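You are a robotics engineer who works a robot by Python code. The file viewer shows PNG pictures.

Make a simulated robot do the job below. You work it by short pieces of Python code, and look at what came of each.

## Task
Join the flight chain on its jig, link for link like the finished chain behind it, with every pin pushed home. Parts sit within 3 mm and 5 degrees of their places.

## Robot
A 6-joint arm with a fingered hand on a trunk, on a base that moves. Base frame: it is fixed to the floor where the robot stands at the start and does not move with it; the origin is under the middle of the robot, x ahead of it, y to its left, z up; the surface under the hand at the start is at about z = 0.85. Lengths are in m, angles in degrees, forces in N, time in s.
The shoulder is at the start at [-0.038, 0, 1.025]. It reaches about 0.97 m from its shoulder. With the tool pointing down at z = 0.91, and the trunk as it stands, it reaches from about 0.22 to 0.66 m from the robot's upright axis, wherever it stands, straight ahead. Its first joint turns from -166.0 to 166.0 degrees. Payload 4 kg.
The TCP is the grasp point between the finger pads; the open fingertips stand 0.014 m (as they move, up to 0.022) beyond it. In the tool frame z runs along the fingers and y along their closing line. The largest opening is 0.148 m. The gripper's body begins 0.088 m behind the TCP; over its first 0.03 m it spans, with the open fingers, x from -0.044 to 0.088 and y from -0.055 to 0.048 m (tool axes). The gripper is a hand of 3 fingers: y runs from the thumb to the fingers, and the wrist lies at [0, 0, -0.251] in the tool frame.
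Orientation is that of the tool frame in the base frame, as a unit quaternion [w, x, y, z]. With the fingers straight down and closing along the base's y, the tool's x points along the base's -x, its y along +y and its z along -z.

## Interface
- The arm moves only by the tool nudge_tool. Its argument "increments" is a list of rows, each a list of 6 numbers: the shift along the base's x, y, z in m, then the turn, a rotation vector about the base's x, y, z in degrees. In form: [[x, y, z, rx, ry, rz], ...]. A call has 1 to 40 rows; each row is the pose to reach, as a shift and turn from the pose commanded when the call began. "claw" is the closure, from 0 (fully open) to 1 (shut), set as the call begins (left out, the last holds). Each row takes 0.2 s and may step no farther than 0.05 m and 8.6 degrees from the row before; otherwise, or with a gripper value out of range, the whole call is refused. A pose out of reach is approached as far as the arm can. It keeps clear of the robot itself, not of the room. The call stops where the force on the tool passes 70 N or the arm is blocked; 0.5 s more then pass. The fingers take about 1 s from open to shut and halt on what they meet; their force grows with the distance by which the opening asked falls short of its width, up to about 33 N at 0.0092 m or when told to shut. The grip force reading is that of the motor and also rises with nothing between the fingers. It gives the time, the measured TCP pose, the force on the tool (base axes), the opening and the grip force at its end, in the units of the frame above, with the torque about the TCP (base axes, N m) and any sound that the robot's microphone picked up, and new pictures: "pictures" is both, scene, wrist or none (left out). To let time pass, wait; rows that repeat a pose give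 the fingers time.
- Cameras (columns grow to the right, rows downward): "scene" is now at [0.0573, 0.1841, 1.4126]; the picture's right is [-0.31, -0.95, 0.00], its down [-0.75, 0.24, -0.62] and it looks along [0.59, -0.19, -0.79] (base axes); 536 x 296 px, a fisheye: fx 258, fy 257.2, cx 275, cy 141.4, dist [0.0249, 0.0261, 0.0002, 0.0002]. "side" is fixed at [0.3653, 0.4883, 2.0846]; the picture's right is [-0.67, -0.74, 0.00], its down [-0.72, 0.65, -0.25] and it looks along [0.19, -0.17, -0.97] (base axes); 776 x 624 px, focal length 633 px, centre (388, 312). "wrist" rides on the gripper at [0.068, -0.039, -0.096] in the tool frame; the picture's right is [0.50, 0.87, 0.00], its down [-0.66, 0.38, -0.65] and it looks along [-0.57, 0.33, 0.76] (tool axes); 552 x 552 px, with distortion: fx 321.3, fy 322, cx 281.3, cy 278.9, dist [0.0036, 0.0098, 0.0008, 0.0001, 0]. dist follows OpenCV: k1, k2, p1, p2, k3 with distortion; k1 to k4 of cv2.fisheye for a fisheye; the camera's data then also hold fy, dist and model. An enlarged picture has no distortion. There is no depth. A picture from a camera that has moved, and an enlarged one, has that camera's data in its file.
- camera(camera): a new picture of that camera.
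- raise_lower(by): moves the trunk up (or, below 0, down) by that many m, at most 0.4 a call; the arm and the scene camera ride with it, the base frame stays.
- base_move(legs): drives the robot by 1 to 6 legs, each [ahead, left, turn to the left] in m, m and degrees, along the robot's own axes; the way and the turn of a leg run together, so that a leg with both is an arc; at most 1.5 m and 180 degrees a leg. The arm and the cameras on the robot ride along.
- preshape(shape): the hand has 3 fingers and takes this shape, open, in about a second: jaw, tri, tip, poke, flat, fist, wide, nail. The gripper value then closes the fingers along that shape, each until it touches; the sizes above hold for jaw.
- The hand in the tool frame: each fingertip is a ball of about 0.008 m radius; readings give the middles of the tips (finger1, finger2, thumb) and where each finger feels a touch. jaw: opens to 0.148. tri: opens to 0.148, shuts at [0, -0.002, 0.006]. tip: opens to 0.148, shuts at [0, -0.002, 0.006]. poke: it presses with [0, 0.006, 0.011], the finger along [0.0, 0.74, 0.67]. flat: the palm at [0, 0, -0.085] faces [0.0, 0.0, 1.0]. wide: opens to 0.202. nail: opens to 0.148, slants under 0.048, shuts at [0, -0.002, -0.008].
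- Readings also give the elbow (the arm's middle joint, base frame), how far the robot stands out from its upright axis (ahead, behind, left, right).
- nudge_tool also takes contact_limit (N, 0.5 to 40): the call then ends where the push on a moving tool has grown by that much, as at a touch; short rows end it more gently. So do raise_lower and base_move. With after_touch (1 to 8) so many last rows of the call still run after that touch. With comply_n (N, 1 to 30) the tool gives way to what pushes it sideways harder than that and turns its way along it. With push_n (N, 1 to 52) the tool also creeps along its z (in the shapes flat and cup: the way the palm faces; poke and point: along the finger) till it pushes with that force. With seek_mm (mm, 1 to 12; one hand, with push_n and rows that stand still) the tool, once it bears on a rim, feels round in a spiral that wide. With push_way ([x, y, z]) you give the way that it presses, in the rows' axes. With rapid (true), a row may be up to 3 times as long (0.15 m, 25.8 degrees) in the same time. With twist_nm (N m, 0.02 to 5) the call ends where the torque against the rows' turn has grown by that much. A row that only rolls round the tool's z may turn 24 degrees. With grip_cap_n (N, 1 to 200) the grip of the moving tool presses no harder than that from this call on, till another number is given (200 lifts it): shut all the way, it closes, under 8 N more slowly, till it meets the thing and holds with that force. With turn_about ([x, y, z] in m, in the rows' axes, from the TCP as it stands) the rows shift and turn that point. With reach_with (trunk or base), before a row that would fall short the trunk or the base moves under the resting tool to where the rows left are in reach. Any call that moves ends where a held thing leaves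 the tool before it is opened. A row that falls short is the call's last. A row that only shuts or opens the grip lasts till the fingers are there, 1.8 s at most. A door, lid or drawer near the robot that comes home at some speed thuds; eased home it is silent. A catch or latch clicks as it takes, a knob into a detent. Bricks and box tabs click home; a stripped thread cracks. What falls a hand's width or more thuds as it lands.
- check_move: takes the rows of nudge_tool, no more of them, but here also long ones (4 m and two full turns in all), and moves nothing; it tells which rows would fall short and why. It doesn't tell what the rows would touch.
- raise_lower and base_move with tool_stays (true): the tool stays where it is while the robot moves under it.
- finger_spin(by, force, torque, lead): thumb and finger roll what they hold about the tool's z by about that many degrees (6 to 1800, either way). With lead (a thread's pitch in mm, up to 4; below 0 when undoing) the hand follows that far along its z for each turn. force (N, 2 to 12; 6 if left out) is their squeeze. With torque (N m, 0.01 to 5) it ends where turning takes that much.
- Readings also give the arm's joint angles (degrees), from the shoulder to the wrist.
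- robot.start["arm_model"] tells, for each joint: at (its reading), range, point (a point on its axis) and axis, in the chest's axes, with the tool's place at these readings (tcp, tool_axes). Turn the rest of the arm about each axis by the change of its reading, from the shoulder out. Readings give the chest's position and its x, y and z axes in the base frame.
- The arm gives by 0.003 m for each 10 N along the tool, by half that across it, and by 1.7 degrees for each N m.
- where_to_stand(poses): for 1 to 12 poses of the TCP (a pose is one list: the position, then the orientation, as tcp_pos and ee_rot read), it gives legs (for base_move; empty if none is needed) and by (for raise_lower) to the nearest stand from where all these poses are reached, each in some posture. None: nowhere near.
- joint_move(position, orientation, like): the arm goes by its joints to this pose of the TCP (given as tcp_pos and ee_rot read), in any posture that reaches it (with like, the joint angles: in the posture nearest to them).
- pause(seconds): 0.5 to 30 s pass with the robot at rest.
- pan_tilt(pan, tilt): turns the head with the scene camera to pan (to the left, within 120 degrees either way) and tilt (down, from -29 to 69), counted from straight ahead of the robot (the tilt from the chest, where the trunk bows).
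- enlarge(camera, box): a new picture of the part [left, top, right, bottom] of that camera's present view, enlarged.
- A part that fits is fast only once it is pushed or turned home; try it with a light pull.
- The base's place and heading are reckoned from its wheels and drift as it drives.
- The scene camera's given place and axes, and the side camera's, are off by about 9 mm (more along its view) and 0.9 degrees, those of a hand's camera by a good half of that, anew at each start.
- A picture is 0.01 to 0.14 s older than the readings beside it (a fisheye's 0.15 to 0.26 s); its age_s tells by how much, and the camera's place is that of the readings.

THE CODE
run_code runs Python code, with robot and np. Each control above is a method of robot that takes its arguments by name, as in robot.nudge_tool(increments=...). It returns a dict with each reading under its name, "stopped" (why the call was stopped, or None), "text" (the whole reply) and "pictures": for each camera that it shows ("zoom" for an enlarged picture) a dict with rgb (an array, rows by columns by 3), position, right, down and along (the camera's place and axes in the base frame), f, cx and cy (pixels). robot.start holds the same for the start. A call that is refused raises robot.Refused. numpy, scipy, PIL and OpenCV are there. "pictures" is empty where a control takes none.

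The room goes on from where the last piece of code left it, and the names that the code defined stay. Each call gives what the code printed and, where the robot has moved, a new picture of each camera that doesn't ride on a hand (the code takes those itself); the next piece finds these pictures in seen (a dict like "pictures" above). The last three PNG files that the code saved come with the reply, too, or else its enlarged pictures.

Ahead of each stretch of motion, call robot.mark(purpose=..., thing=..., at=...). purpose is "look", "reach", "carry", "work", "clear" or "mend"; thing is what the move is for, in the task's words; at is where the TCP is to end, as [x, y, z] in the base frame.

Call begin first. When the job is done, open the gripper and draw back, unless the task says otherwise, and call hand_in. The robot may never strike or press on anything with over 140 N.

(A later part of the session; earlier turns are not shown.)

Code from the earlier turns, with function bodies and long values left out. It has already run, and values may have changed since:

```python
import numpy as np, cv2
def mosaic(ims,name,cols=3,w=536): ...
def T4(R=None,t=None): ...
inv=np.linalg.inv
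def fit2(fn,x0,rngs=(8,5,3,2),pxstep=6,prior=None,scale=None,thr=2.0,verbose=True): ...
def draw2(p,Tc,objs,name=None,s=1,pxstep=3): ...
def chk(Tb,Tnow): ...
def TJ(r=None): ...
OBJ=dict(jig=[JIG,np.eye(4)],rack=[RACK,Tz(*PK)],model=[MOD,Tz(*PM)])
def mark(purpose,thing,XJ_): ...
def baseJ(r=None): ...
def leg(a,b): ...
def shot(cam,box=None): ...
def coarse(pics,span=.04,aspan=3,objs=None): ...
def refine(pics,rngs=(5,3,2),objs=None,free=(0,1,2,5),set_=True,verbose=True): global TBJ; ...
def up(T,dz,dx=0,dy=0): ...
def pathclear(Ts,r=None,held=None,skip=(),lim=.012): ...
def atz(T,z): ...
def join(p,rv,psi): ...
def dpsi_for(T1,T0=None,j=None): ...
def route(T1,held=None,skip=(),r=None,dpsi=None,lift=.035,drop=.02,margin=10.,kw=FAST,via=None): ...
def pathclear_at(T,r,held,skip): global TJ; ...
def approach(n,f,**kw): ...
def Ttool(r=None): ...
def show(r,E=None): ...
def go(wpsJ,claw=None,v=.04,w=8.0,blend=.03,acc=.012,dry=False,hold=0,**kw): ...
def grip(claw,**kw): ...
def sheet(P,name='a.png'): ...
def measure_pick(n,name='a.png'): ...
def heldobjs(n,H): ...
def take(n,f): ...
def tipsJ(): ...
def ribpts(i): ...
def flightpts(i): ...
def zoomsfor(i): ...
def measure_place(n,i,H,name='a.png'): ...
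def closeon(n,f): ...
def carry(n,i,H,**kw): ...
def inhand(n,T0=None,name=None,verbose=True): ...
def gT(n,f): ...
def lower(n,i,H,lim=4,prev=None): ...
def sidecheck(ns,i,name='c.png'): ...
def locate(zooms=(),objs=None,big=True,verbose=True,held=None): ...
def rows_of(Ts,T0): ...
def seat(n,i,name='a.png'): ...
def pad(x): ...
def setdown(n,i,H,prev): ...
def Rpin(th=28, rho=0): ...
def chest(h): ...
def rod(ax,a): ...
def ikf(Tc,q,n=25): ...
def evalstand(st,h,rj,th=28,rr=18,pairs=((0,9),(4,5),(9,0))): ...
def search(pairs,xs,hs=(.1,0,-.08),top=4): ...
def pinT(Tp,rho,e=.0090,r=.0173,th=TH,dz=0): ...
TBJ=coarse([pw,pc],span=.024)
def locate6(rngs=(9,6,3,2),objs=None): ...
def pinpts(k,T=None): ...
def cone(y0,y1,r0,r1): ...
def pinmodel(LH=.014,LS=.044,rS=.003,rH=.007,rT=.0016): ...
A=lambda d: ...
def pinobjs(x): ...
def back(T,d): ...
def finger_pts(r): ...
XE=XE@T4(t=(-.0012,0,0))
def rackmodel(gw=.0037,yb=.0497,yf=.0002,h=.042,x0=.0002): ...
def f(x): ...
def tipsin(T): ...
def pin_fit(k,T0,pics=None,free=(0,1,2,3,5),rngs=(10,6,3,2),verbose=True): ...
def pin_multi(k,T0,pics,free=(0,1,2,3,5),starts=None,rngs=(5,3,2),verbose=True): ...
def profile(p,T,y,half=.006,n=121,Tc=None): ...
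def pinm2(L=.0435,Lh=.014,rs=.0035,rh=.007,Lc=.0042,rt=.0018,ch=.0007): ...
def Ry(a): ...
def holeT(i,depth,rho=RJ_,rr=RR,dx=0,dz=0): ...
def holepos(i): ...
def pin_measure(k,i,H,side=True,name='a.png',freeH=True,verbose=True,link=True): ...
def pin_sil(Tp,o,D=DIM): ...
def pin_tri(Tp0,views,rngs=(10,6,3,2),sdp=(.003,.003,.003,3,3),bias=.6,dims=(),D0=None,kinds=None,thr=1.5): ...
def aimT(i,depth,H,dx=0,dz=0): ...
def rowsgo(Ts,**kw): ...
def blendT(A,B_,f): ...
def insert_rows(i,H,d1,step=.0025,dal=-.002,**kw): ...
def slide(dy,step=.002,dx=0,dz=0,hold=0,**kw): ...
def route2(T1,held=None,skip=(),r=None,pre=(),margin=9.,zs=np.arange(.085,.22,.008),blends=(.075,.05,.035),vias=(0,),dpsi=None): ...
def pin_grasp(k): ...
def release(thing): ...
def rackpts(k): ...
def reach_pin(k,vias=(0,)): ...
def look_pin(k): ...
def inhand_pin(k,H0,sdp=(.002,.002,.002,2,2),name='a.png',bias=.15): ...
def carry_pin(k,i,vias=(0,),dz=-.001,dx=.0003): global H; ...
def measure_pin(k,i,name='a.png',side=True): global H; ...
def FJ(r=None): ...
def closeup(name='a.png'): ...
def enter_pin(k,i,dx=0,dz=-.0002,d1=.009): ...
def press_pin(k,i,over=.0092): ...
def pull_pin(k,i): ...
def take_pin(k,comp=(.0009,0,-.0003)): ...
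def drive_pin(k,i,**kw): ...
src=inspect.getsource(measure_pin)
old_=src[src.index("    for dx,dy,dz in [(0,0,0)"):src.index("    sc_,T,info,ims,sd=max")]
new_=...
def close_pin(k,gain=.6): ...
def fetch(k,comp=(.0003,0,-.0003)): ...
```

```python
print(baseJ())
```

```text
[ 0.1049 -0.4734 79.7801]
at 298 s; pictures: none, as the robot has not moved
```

```python
release('pin 5, seated')
Tg=pin_grasp(5); Th=back(Tg,.028); Tw=atz(T4(t=(-.18,-.004,0))@Th,.115); print((Tw[:3,3]*1000).round())
W,kw=route2(Tw,r=.0205,vias=(0,-.03),skip=('p4',),zs=np.arange(.135,.2,.008))
mark('reach','pin 6 in the rack',Tg[:3,3]); go(W,**kw)
print(pathclear([T4(t=(.2,0,0))@TJ()],None,lim=.04))
a=baseJ(); l=leg(a,a+[.18,0,0]); print(l)
r=robot.base_move(legs=[l]); show(r); print(r['text'][:200]); print(baseJ())
```

```text
t 300.4 stop:  | read [199.2 -54.   58.2] F_J [0.2 0.3 0.5] w 0.0237 gf 0.0 r [20.  19.5 20. ] q [18, -6, 0, 122, 45, 41, 65] {}
[380. 122. 115.]
   route 0.335 m, z 0.151, blend 0.075 via 0.00 {'w3': (9.2, 0.0, 65), 'b3': (8.5, 0.0, 19), 'g2': (9.1, 0.04, 21)}
t 302.9 stop:  | read [379.9 122.5 114.7] F_J [ 0.2 -0.5 -0.1] w 0.0233 gf 0.0 r [20.  19.5 20. ] q [14, 16, 0, 81, 0, 38, 93] {}
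{'b2': (23.9, 0.5, 29)}
[0.03193679992855525, -0.17714412440248598, 0.0]
t 305.3 stop:  | read [564.8 122.3 115.4] F_J [0.6 0.2 0.9] w 0.0233 gf 0.0 r [20.  19.5 20. ] q [14, 16, 0, 81, 0, 38, 93] {}
t: 305.3
tcp_pos: [0.429, -0.2169, 0.9652]
ee_rot: [0.131, 0.879, -0.383, 0.254]
ft_force: [0.0, -0.6, 0.9]
moment: [-0.01, -0.02, 0.02]
grip_width: 0.0233
grasp_force: 0.0
shape: jaw
fingertips: [[0.
[ 0.285  -0.4746 79.6801]
at 305 s; pictures: scene, side
```

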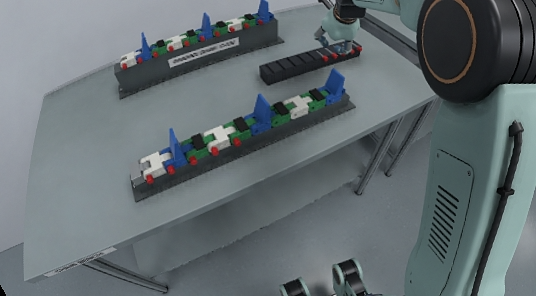

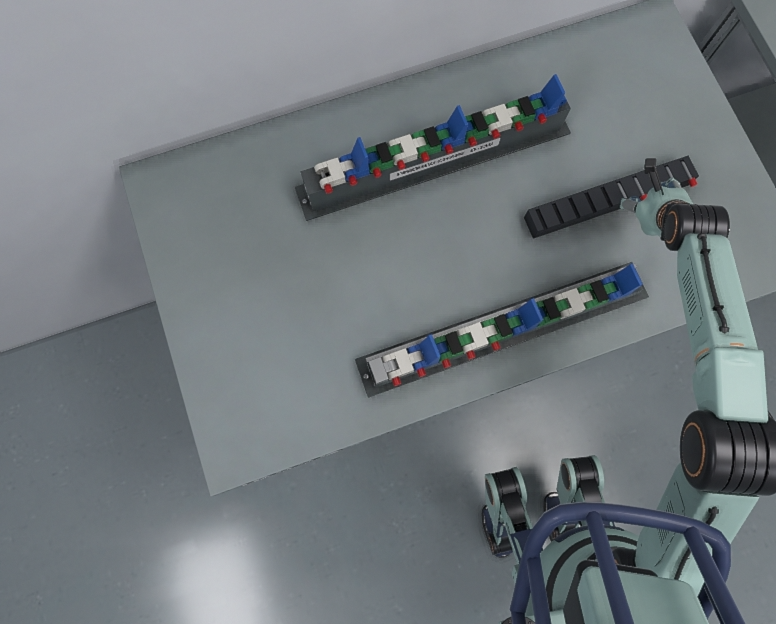

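```python
pw=shot('wrist');pc=shot('scene')
TBJ_old=TBJ.copy()
TBJ=coarse([pw,pc],span=.012,aspan=1.5); refine([pw,pc],rngs=(4,3,2,1.5))
print(baseJ(),(TJ()[:3,3]*1000).round(1))
pw=locate6(); print(fit2.score,(TJ()[:3,3]*1000).round(1))
mosaic([draw2(pw,TJ()@XE,list(OBJ.values())),draw2(pc,inv(TBJ)@pc['Tb'],list(OBJ.values()))],'a.png',cols=2,w=700)
```

```text
coarse [0. 0. 0.] 2825.0 2570.0
fit [(595, 634, 0.4), (1181, 1347, 0.41)] score 0.69
refine [-0.0018  0.0001 -0.0003  0.0739] sd [0.0001 0.0001 0.0001 0.0203]
[ 0.2839 -0.4749 79.754 ] [563.  122.4 115.2]
fit [(777, 792, 0.35)] score 0.77
[ 0.5177 -0.2922 -0.3063  0.1519  0.1455  0.1788]
0.7664141414141414 [563.5 122.1 114.9]
at 305 s; pictures: a.png
```

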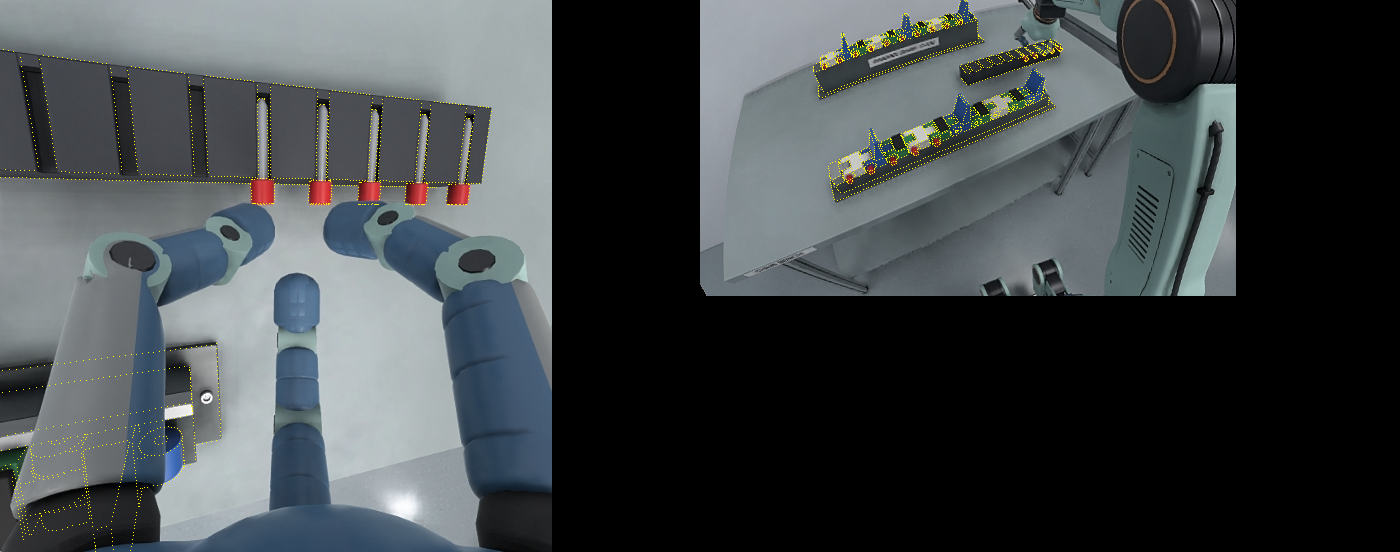

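```python
src2=src.replace(old_,new_).replace("s_['kinds']=(0,1,2,3,4)","s_['kinds']=(0,1,2,3,4); s_['use']=lambda W_,uv,K:~s_['mask'][np.clip(uv[:,1].astype(int),0,s_['mask'].shape[0]-1),np.clip(uv[:,0].astype(int),0,s_['mask'].shape[1]-1)]")
exec(src2)
Tg=pin_grasp(5); Th=back(Tg,.028)
mark('reach','pin 6 in the rack',Tg[:3,3]); go([Th],v=.025,acc=.012); look_pin(5)
```

```text
t 306.5 stop:  | read [560.  127.   65.1] F_J [ 0.6 -0.3 -0.1] w 0.0233 gf 0.0 r [20.  19.5 20. ] q [13, 19, 0, 84, -2, 32, 95] {}
   starts [(0.746, [-0.3, 0.2, -0.3]), (0.744, [-0.3, 0.2, -0.3]), (0.744, [-0.3, 0.2, -0.3]), (0.731, [-0.3, 0.2, -0.3]), (0.621, [0.6, 0.4, -1.1]), (0.427, [0.3, -2.8, -1.5])]
   located: shift [ 0.05  0.56 -0.28] score 0.73 [(623, 669, 0.31), (686, 742, 0.39)]
   pin [-0.11 -0.18  0.  ] [(154, 162, 0.26)] score 0.67 tips [[8.8, -20.6, 29.5], [-2.9, -46.9, 11.4], [-24.3, -21.0, 18.4]]
at 307 s; pictures: scene, side, a.png
```

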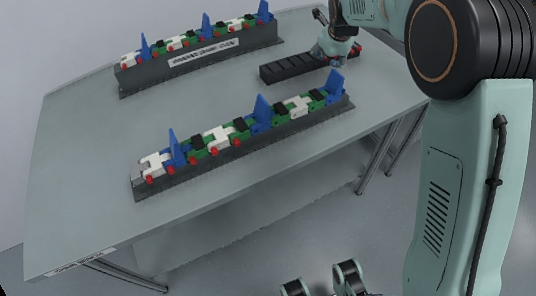

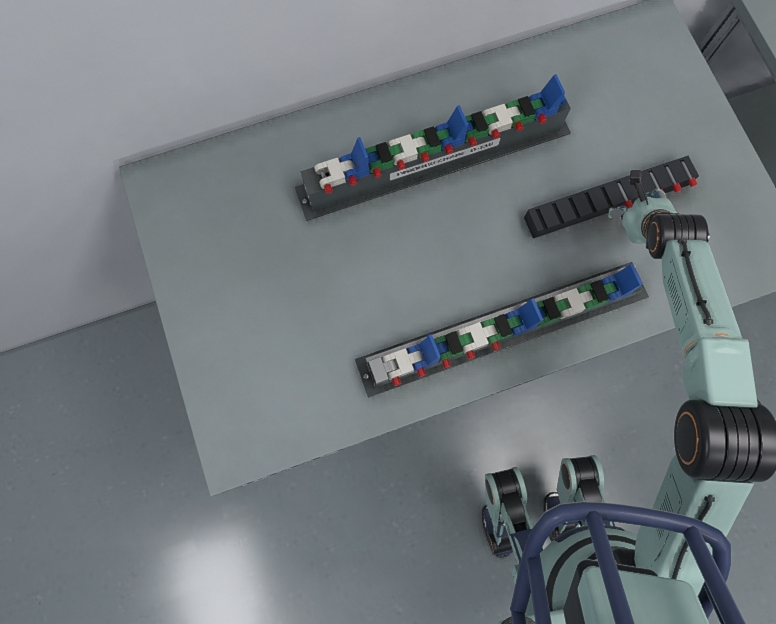

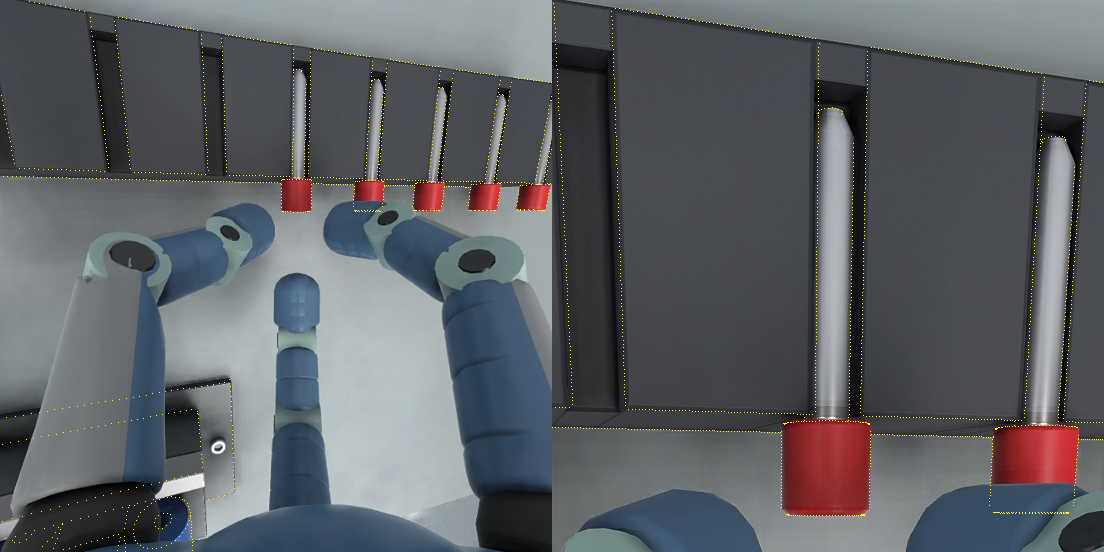

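```python
fetch(5)
```

```text
t 308.1 stop:  | read [568.5 140.8  43.2] F_J [ 0.3 -0.7  0.1] w 0.0233 gf 0.0 r [20.  19.5 20. ] q [14, 22, 0, 83, -3, 30, 95] {}
   locate 0.76 tips [[16.6, -7.9, 6.7], [5.0, -34.0, -11.7], [-16.4, -8.2, -4.5]]
   centring [-0.4 -0.4 -0.2]
t 309.8 stop:  | read [568.3 140.7  43.1] F_J [-0.3  0.2  0. ] w 0.0112 gf 9.3 r [13.5  1.5 14.2] q [14, 22, 0, 83, -3, 30, 95] {}
   touch [[0.0088, 0.0031, 0.0052], [0.0023, -0.0012, 0.0055], [0.003, -0.0092, 0.0055]]
   locate 0.69 tips [[13.1, -12.3, 2.8], [2.0, -19.6, -1.1], [-11.1, -11.3, -3.0]]
   route 0.521 m, z 0.133, blend 0.050 via 0.00 {'jig': (11.6, 0.99, 108), 'rack': (1.0, 0.0, 65), 'b3': (7.9, 0.94, 110), 'p6': (8.0, 0.0, 21)}
t 313.2 stop:  | read [250.3 -90.8  52. ] F_J [0.5 0.4 0.1] w 0.0111 gf 13.9 r [13.7  1.5 13.2] q [-6, -16, 0, 136, 34, 24, 90] {}
   locate 0.31 tool [-0.1  0.   0.5 -0.3 -0.4  0.2] links [-0.1 -0.   1.9 -0.1  0.1 -0.3 -0.1  0.   0.3] score 0.64
   tip-hole [ 2.26 -8.3  -0.56] yaw,pitch [-1.53  0.99] 0.97 [(81, 85, 0.14), (54, 55, 0.19), (134, 137, 0.08)]
   tip-hole [ 1.28 -9.19  2.28] yaw,pitch [-0.94  1.87] 0.57 [(27, 84, 0.24), (29, 56, 0.25), (127, 136, 0.17)]
   tip-hole [ 1.27 -9.19  2.27] yaw,pitch [-0.92  1.74] 0.57 [(28, 84, 0.3), (28, 56, 0.29), (129, 136, 0.17)]
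   change [ 0.9  0.4  0.7  2.1 -0.  -0.8] tips [[11.5, -10.4, 3.2], [1.4, -18.5, -1.9], [-10.6, -10.4, -4.4]] hole [250.8 -22.6  52. ] tongue [250.    0.2  52. ]
at 313 s; pictures: scene, side, b.png, a.png
```

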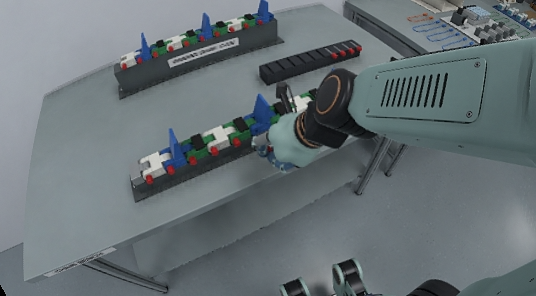

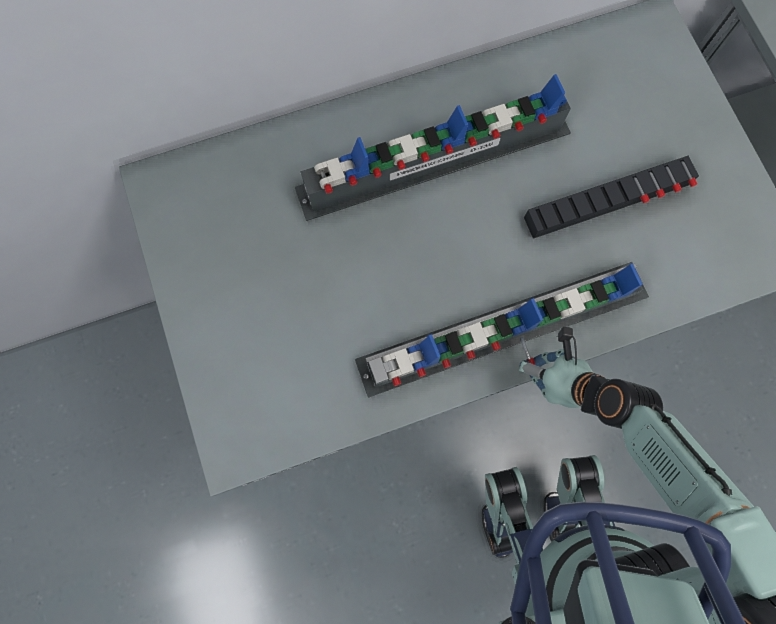

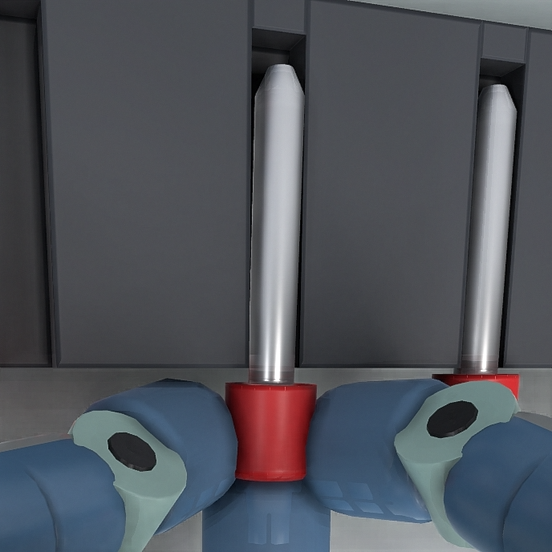

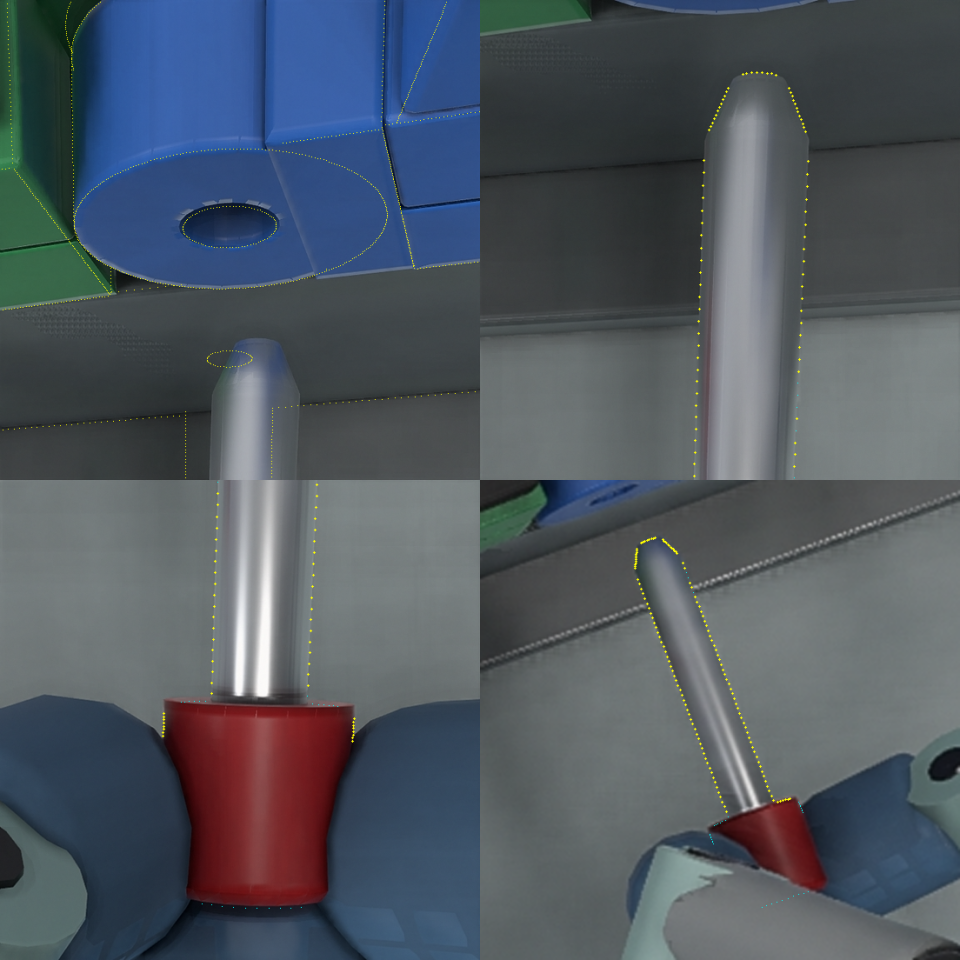

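```python
drive_pin(5,5,dx=-.0003)
```

```text
t 315.2 stop:  | read [250.8 -74.1  52.8] F_J [0.3 0.8 0.2] w 0.011 gf 13.6 r [13.7  2.5 14.3] q [-6, -14, 0, 132, 34, 26, 90] {}
t 319.1 stop:  | read [248.9 -36.8  54.3] F_J [  0.8 -14.6   0.4] w 0.0109 gf 13.8 r [13.1  4.1 12.8] q [-6, -8, 0, 126, 32, 27, 92] {'heard': 'snap'}
   !! reading differs from the aim [250.7 -31.9  52.5]
t 320.7 stop:  | read [249.7 -40.6  54.1] F_J [1.7 3.7 0.1] w 0.0106 gf 13.8 r [13.   2.1 12.8] q [-6, -9, 0, 127, 33, 27, 92] {}
at 321 s; pictures: scene, side, b.png, a.png
```

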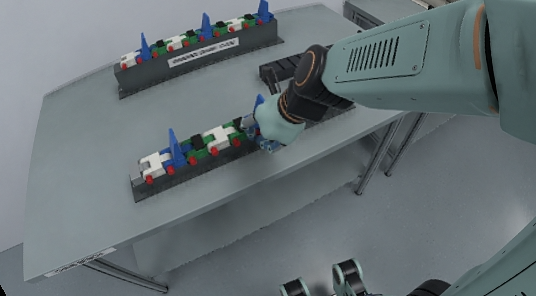

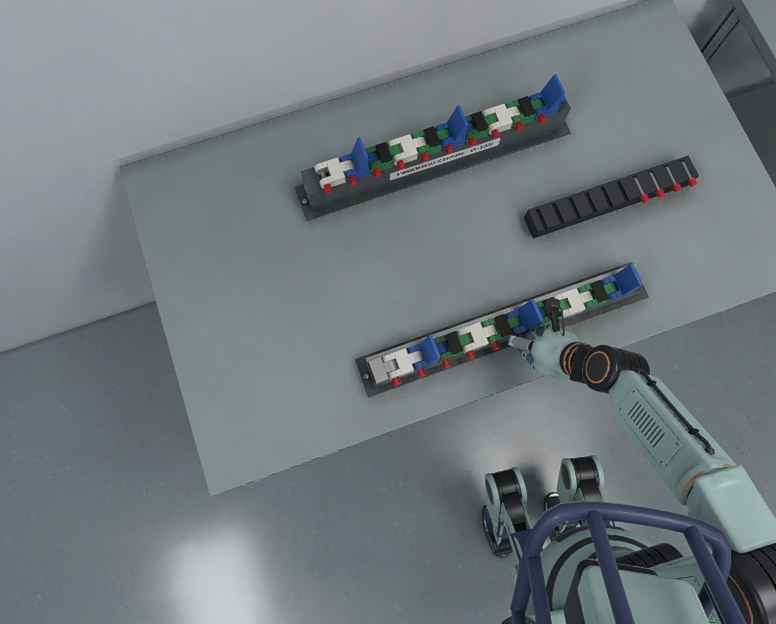

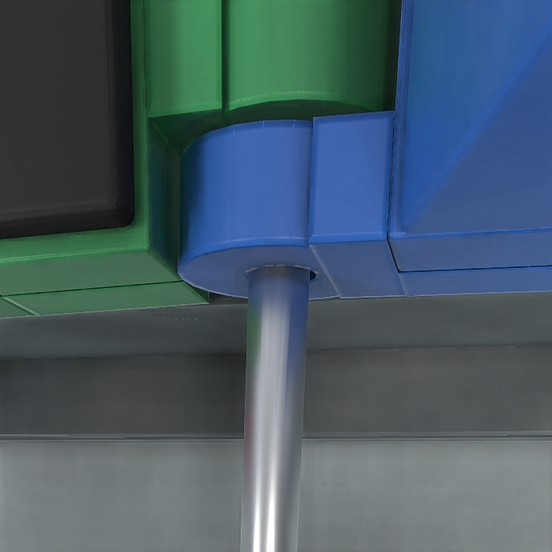

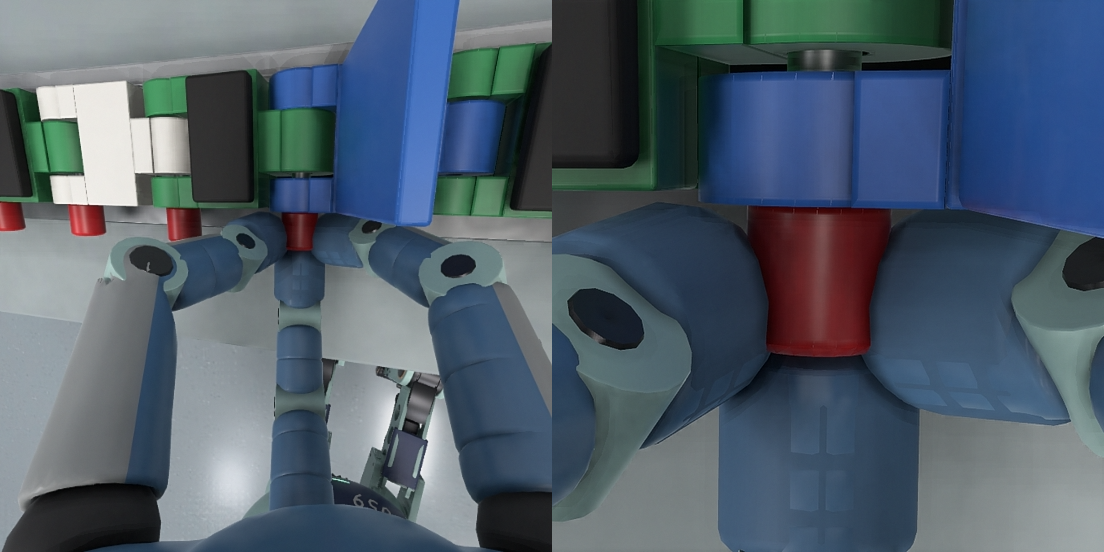

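```python
def reach_pin(k,vias=(0,.03,-.03)):
    Tg=pin_grasp(k); Th=back(Tg,.028); W,kw=route2(Th,r=.0205,vias=vias,skip=('p%d'%(k-1),),pre=[up(TJ(),.02,0,-.005)],margin=8)
    mark('reach','pin %d in the rack'%(k+1),Tg[:3,3]); go(W,**kw)
release('pin 6, seated')
reach_pin(6); look_pin(6)
```

```text
t 322.9 stop:  | read [250.2 -51.6  57.2] F_J [-0.  -0.5  0.2] w 0.0232 gf 0.1 r [19.5 20.  21. ] q [-6, -11, 0, 128, 32, 27, 92] {}
   route 0.519 m, z 0.141, blend 0.035 via 0.00 {'b2': (9.3, 0.59, 37), 'b3': (7.1, 0.12, 21), 'g2': (9.4, 0.0, 65), 'g4': (8.7, 0.0, 20)}
t 326.1 stop:  | read [598.  126.9  65.8] F_J [ 0.3  0.9 -0.1] w 0.0232 gf 0.2 r [19.5 20.  21. ] q [17, 21, 0, 81, 3, 32, 87] {}
   starts [(0.762, [-0.5, 0.7, 0.5]), (0.74, [-0.4, 0.8, 0.4]), (0.728, [-0.3, 0.8, 0.3]), (0.689, [0.1, 0.9, -0.1]), (0.663, [0.4, 1.0, -0.3]), (0.416, [0.3, -3.6, -0.5])]
   located: shift [-0.18  0.64  0.19] score 0.71 [(564, 605, 0.3), (680, 748, 0.31)]
   pin [ 0.03 -0.1   0.  ] [(142, 151, 0.27)] score 0.75 tips [[7.7, -21.2, 30.6], [-3.8, -47.1, 11.1], [-25.5, -20.3, 19.5]]
at 326 s; pictures: scene, side, a.png
```

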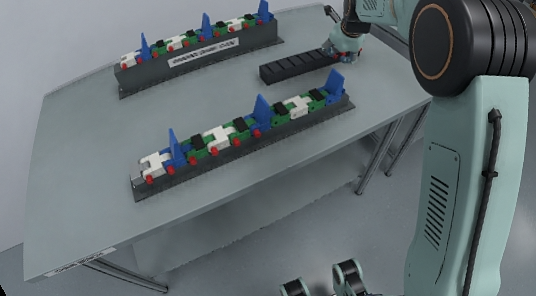

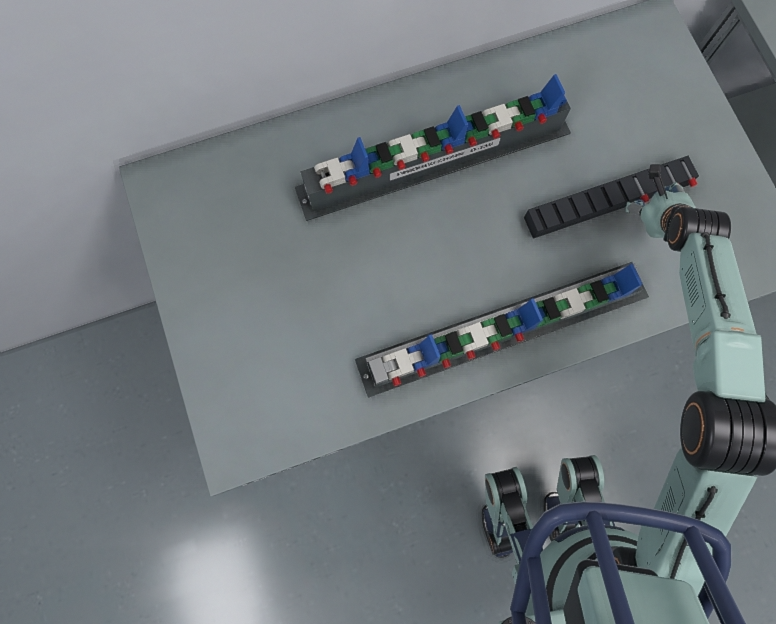

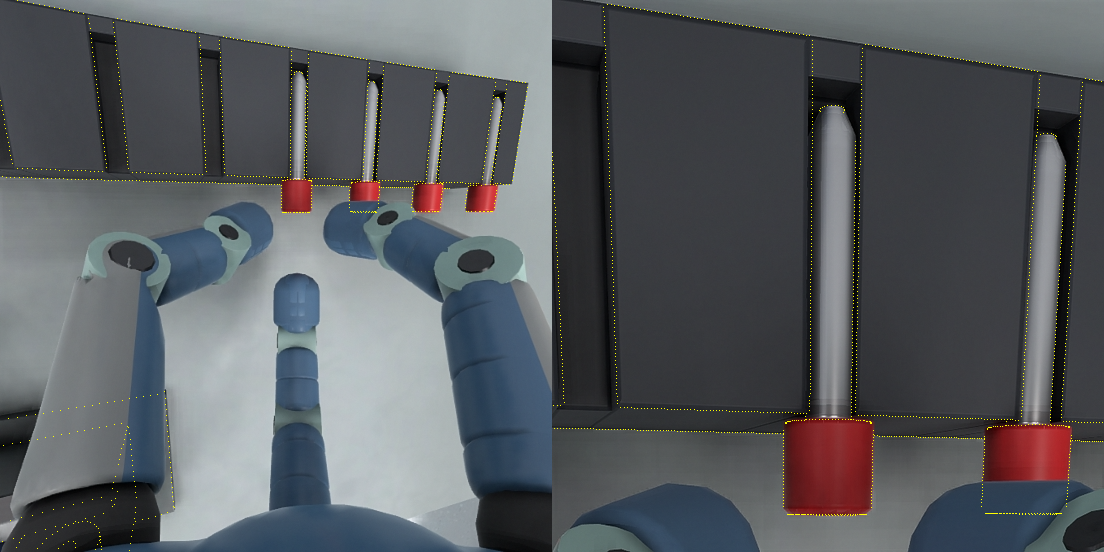

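```python
fetch(6)
```

```text
t 327.7 stop:  | read [605.2 139.6  41. ] F_J [-0.6 -0.9 -0.5] w 0.0232 gf 0.1 r [19.5 20.  21. ] q [17, 25, 0, 79, 2, 31, 88] {}
   locate 0.73 tips [[15.3, -9.3, 6.2], [3.8, -35.4, -13.2], [-17.9, -8.5, -5.1]]
   centring [0.3 0.  0.7]
t 329.4 stop:  | read [603.5 139.   41.3] F_J [-0.1 -0.  -0. ] w 0.0111 gf 9.8 r [14.   0.9 14.6] q [17, 25, 0, 79, 2, 31, 88] {}
   touch [[0.0074, 0.003, 0.0059], [0.0028, -0.0016, 0.0052], [0.0026, -0.0091, 0.0037]]
   locate 0.73 tips [[12.8, -13.7, 3.4], [0.8, -19.8, -0.7], [-12.1, -11.3, -3.8]]
   route 0.496 m, z 0.133, blend 0.075 via 0.00 {'jig': (11.3, 0.99, 108), 'rack': (1.0, 0.0, 65), 'b2': (9.5, 0.43, 40), 'b3': (11.9, 0.96, 110), 'g4': (8.0, 0.99, 114), 'p7': (6.6, 0.0, 21)}
t 332.7 stop:  | read [300.  -92.5  51.6] F_J [ 0.2 -0.3  0.1] w 0.0109 gf 14.0 r [12.7  0.9 13.4] q [5, -15, 0, 135, 45, 31, 73] {}
   locate 0.26 tool [-0.  -0.1  0.1 -0.1  0.   0. ] links [-0.3 -0.1 -0.4 -0.  -0.  -0.1 -0.  -0.   0. ] score 0.68
   tip-hole [ 1.25 -8.44 -0.42] yaw,pitch [-1.   -0.19] 0.97 [(84, 86, 0.19), (54, 54, 0.13), (139, 140, 0.05)]
   change [-0.4  0.4  1.6  0.4 -0.  -0.8] tips [[11.7, -12.0, 1.1], [1.5, -18.6, -2.8], [-10.7, -11.3, -4.8]] hole [299.9 -22.3  52. ] tongue [300.3  -0.5  52. ]
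at 333 s; pictures: scene, side, b.png, a.png
```

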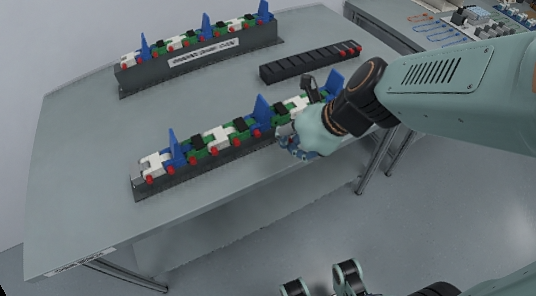

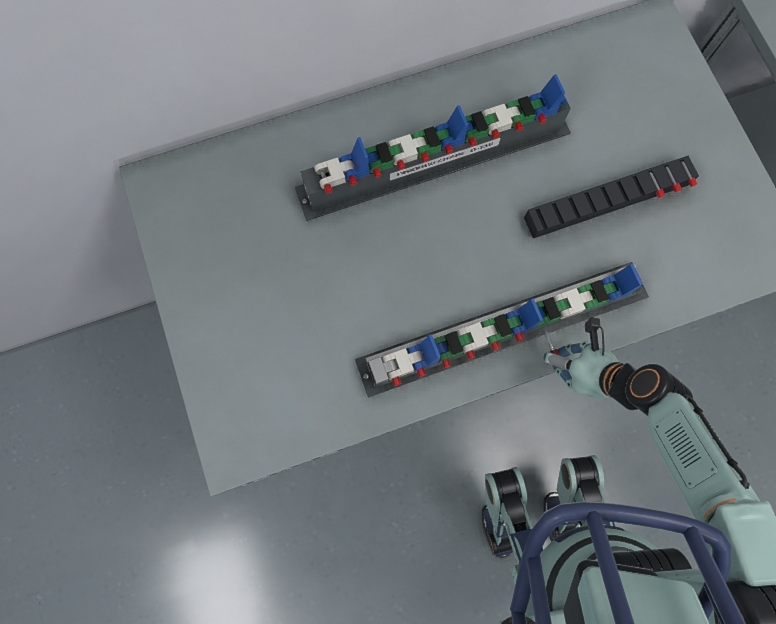

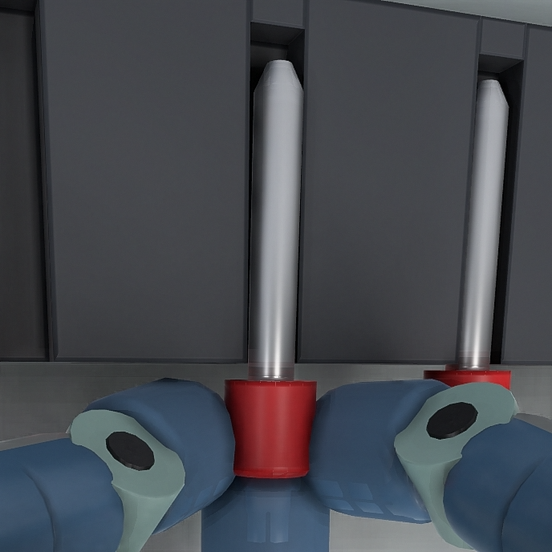

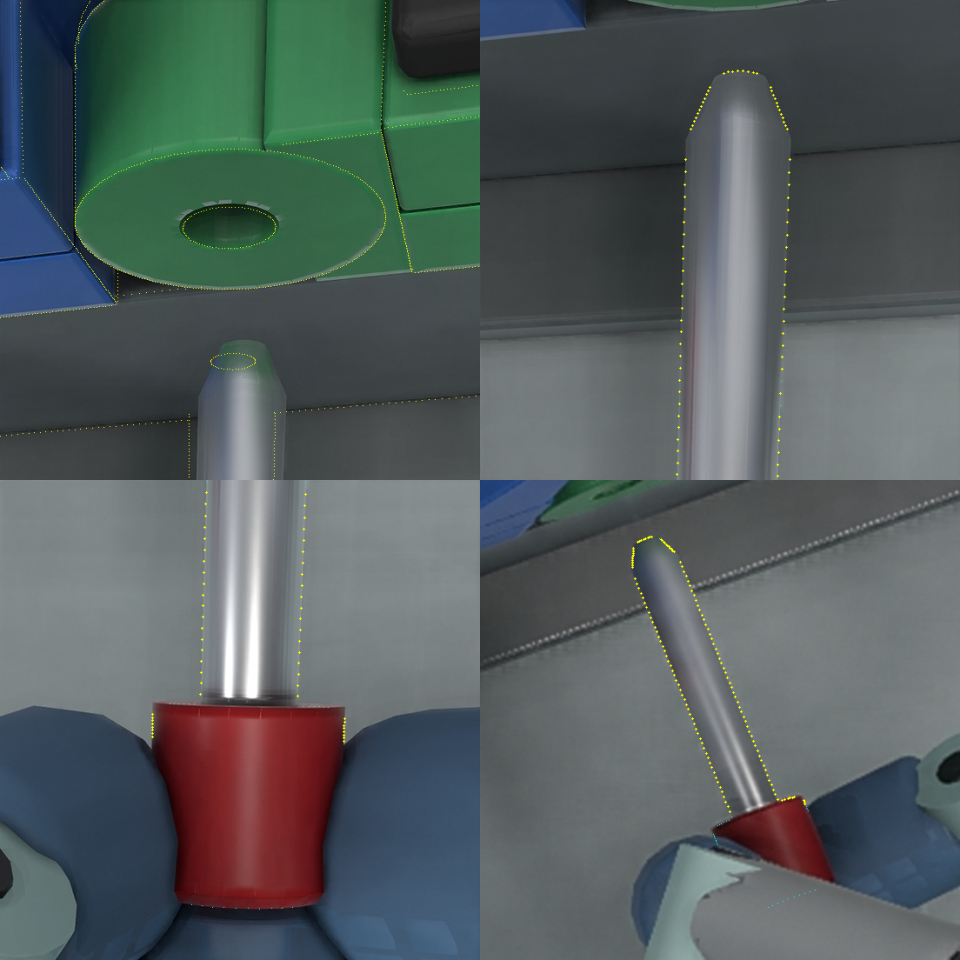

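```python
drive_pin(6,6,dx=.0003)
```

```text
t 334.8 stop:  | read [299.4 -75.4  52.8] F_J [ 0.6  0.  -0.4] w 0.0109 gf 13.7 r [12.7  0.9 14.9] q [4, -13, 0, 132, 44, 31, 73] {}
t 338.7 stop:  | read [299.3 -37.5  53.3] F_J [ -1.  -15.7   0.5] w 0.0119 gf 13.6 r [14.   3.4 12.3] q [3, -7, 0, 125, 41, 31, 78] {'heard': 'snap'}
   !! reading differs from the aim [300.2 -32.4  51.4]
t 340.2 stop:  | read [300.6 -40.8  52.7] F_J [ 0.2  2.6 -0.1] w 0.0114 gf 14.8 r [13.5  1.  13.5] q [3, -8, 0, 127, 42, 30, 76] {}
at 340 s; pictures: scene, side, b.png, a.png
```

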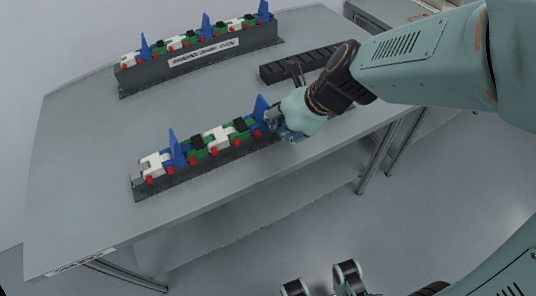

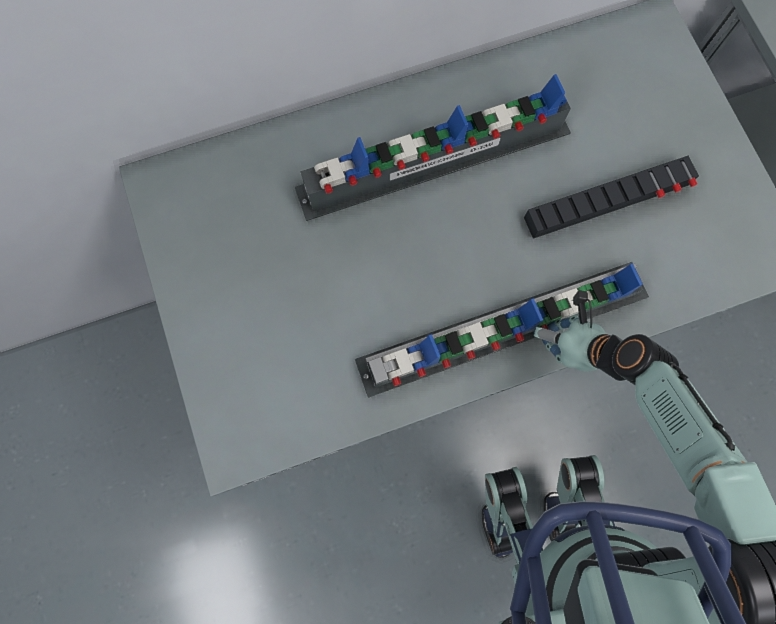

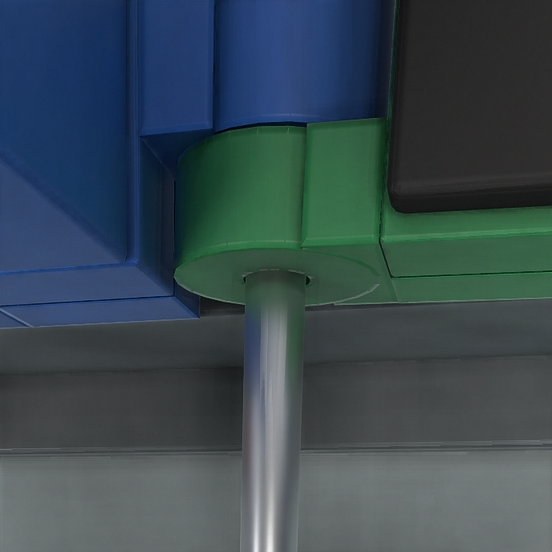

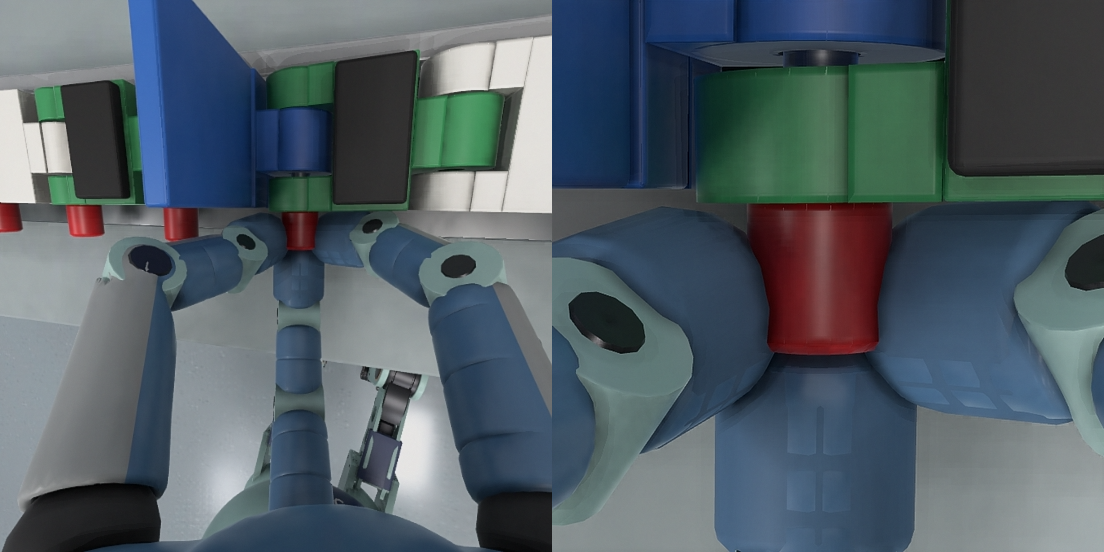

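```python
release('pin 7, seated')
reach_pin(7); look_pin(7)
```

```text
t 342.1 stop:  | read [299.8 -52.4  57.5] F_J [-0.   0.1 -0.4] w 0.0237 gf 0.1 r [21.  19.1 19.7] q [3, -10, 0, 128, 42, 31, 77] {}
   route 0.498 m, z 0.149, blend 0.075 via 0.00 {'w2': (10.2, 0.0, 19), 'b2': (9.6, 0.52, 43), 'b3': (8.5, 0.12, 65), 'g4': (9.5, 0.0, 21)}
t 345.3 stop:  | read [631.9 127.1  66.6] F_J [-0.8  0.5  0.7] w 0.0236 gf 0.1 r [21.  19.1 19.7] q [21, 24, 0, 76, 7, 35, 82] {}
   starts [(0.728, [-0.6, 0.7, 0.7]), (0.721, [-0.6, 0.7, 0.8]), (0.708, [-0.5, 0.7, 0.8]), (0.707, [-0.5, 0.7, 0.8]), (0.6, [0.6, 0.8, 0.6]), (0.423, [-0.8, -3.0, 1.0])]
   located: shift [-0.24  0.68  0.69] score 0.69 [(488, 518, 0.31), (683, 741, 0.42)]
   pin [-0.21 -0.12  0.  ] [(138, 147, 0.27)] score 0.76 tips [[8.8, -19.8, 31.4], [-3.4, -46.4, 12.3], [-24.0, -20.6, 19.9]]
at 345 s; pictures: scene, side, a.png
```

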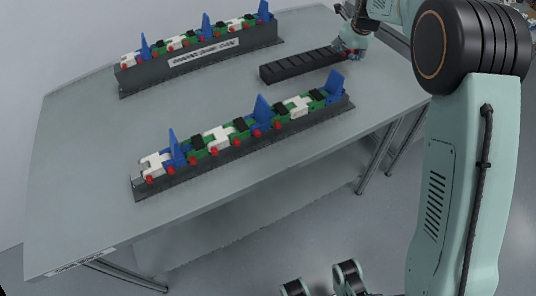

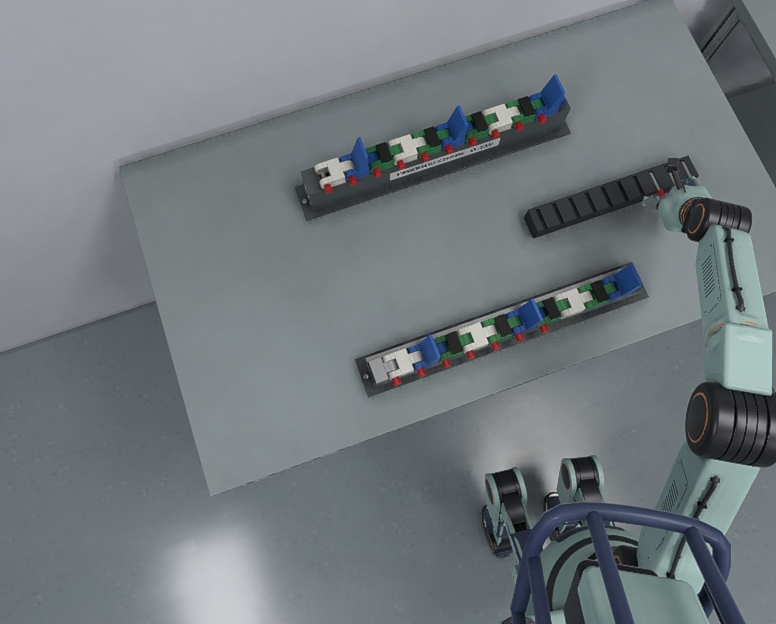

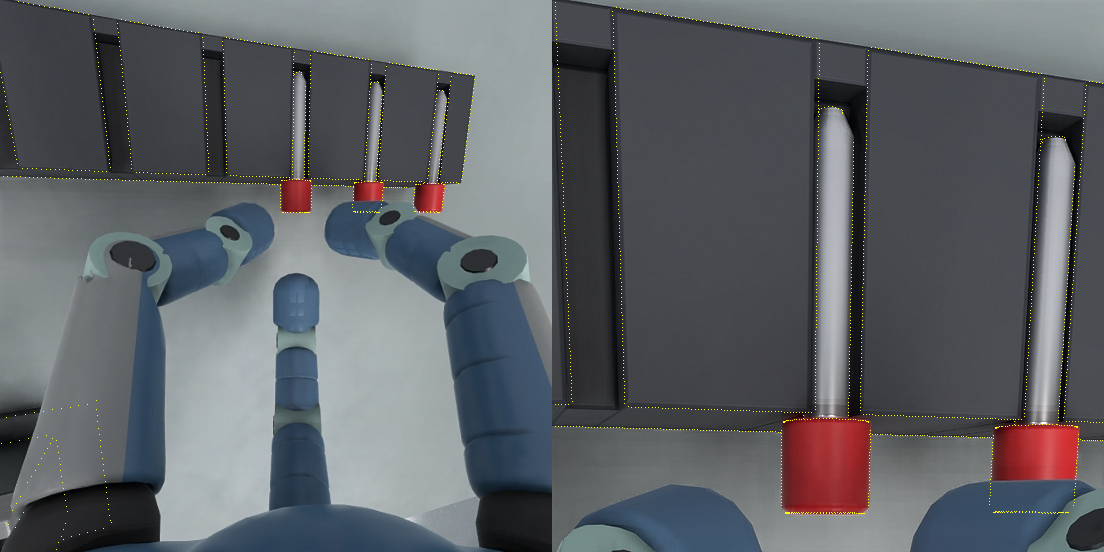

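```python
fetch(7)
```

```text
t 347.0 stop:  | read [639.3 139.6  41.8] F_J [-0.   0.1 -0.6] w 0.0236 gf 0.1 r [21.  19.1 19.7] q [20, 28, 0, 75, 7, 32, 82] {}
   locate 0.74 tips [[17.0, -7.3, 7.4], [4.8, -33.8, -11.7], [-15.8, -8.0, -4.3]]
   centring [-0.5 -0.2 -0.1]
t 348.9 stop:  | read [639.2 139.6  41.7] F_J [-0.1  0.   0.3] w 0.0111 gf 9.7 r [13.4  2.3 13.7] q [20, 28, 0, 75, 7, 32, 82] {}
   touch [[0.0078, 0.0029, 0.0043], [0.003, -0.0011, 0.0052], [0.0016, -0.0102, 0.0051]]
   locate 0.74 tips [[12.6, -12.2, 2.7], [1.7, -20.3, -2.0], [-10.7, -11.1, -3.4]]
   route 0.498 m, z 0.141, blend 0.075 via 0.00 {'jig': (11.2, 0.99, 108), 'rack': (0.8, 0.0, 65), 'w2': (8.0, 0.97, 114), 'p8': (8.3, 0.0, 21)}
t 352.3 stop:  | read [350.4 -91.6  51.3] F_J [ 0.6  0.2 -0.1] w 0.0109 gf 9.7 r [13.   2.3 13.7] q [15, -13, 0, 132, 49, 37, 62] {}
   locate 0.26 tool [ 0.2  0.1 -0.1 -0.2  0.   0.2] links [ 0.1  0.1  0.8 -0.1 -0.  -0.1 -0.2 -0.   0. ] score 0.67
   tip-hole [ 1.59 -8.6  -0.51] yaw,pitch [-1.79  1.17] 0.96 [(85, 85, 0.21), (54, 54, 0.18), (131, 136, 0.1)]
   change [-0.1  0.7  0.3  2.  -0.  -0.4] tips [[11.7, -11.2, 3.0], [1.9, -19.5, -2.3], [-10.5, -10.5, -4.0]] hole [350.  -22.2  52. ] tongue [350.2  -0.3  52. ]
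at 352 s; pictures: scene, side, b.png, a.png
```

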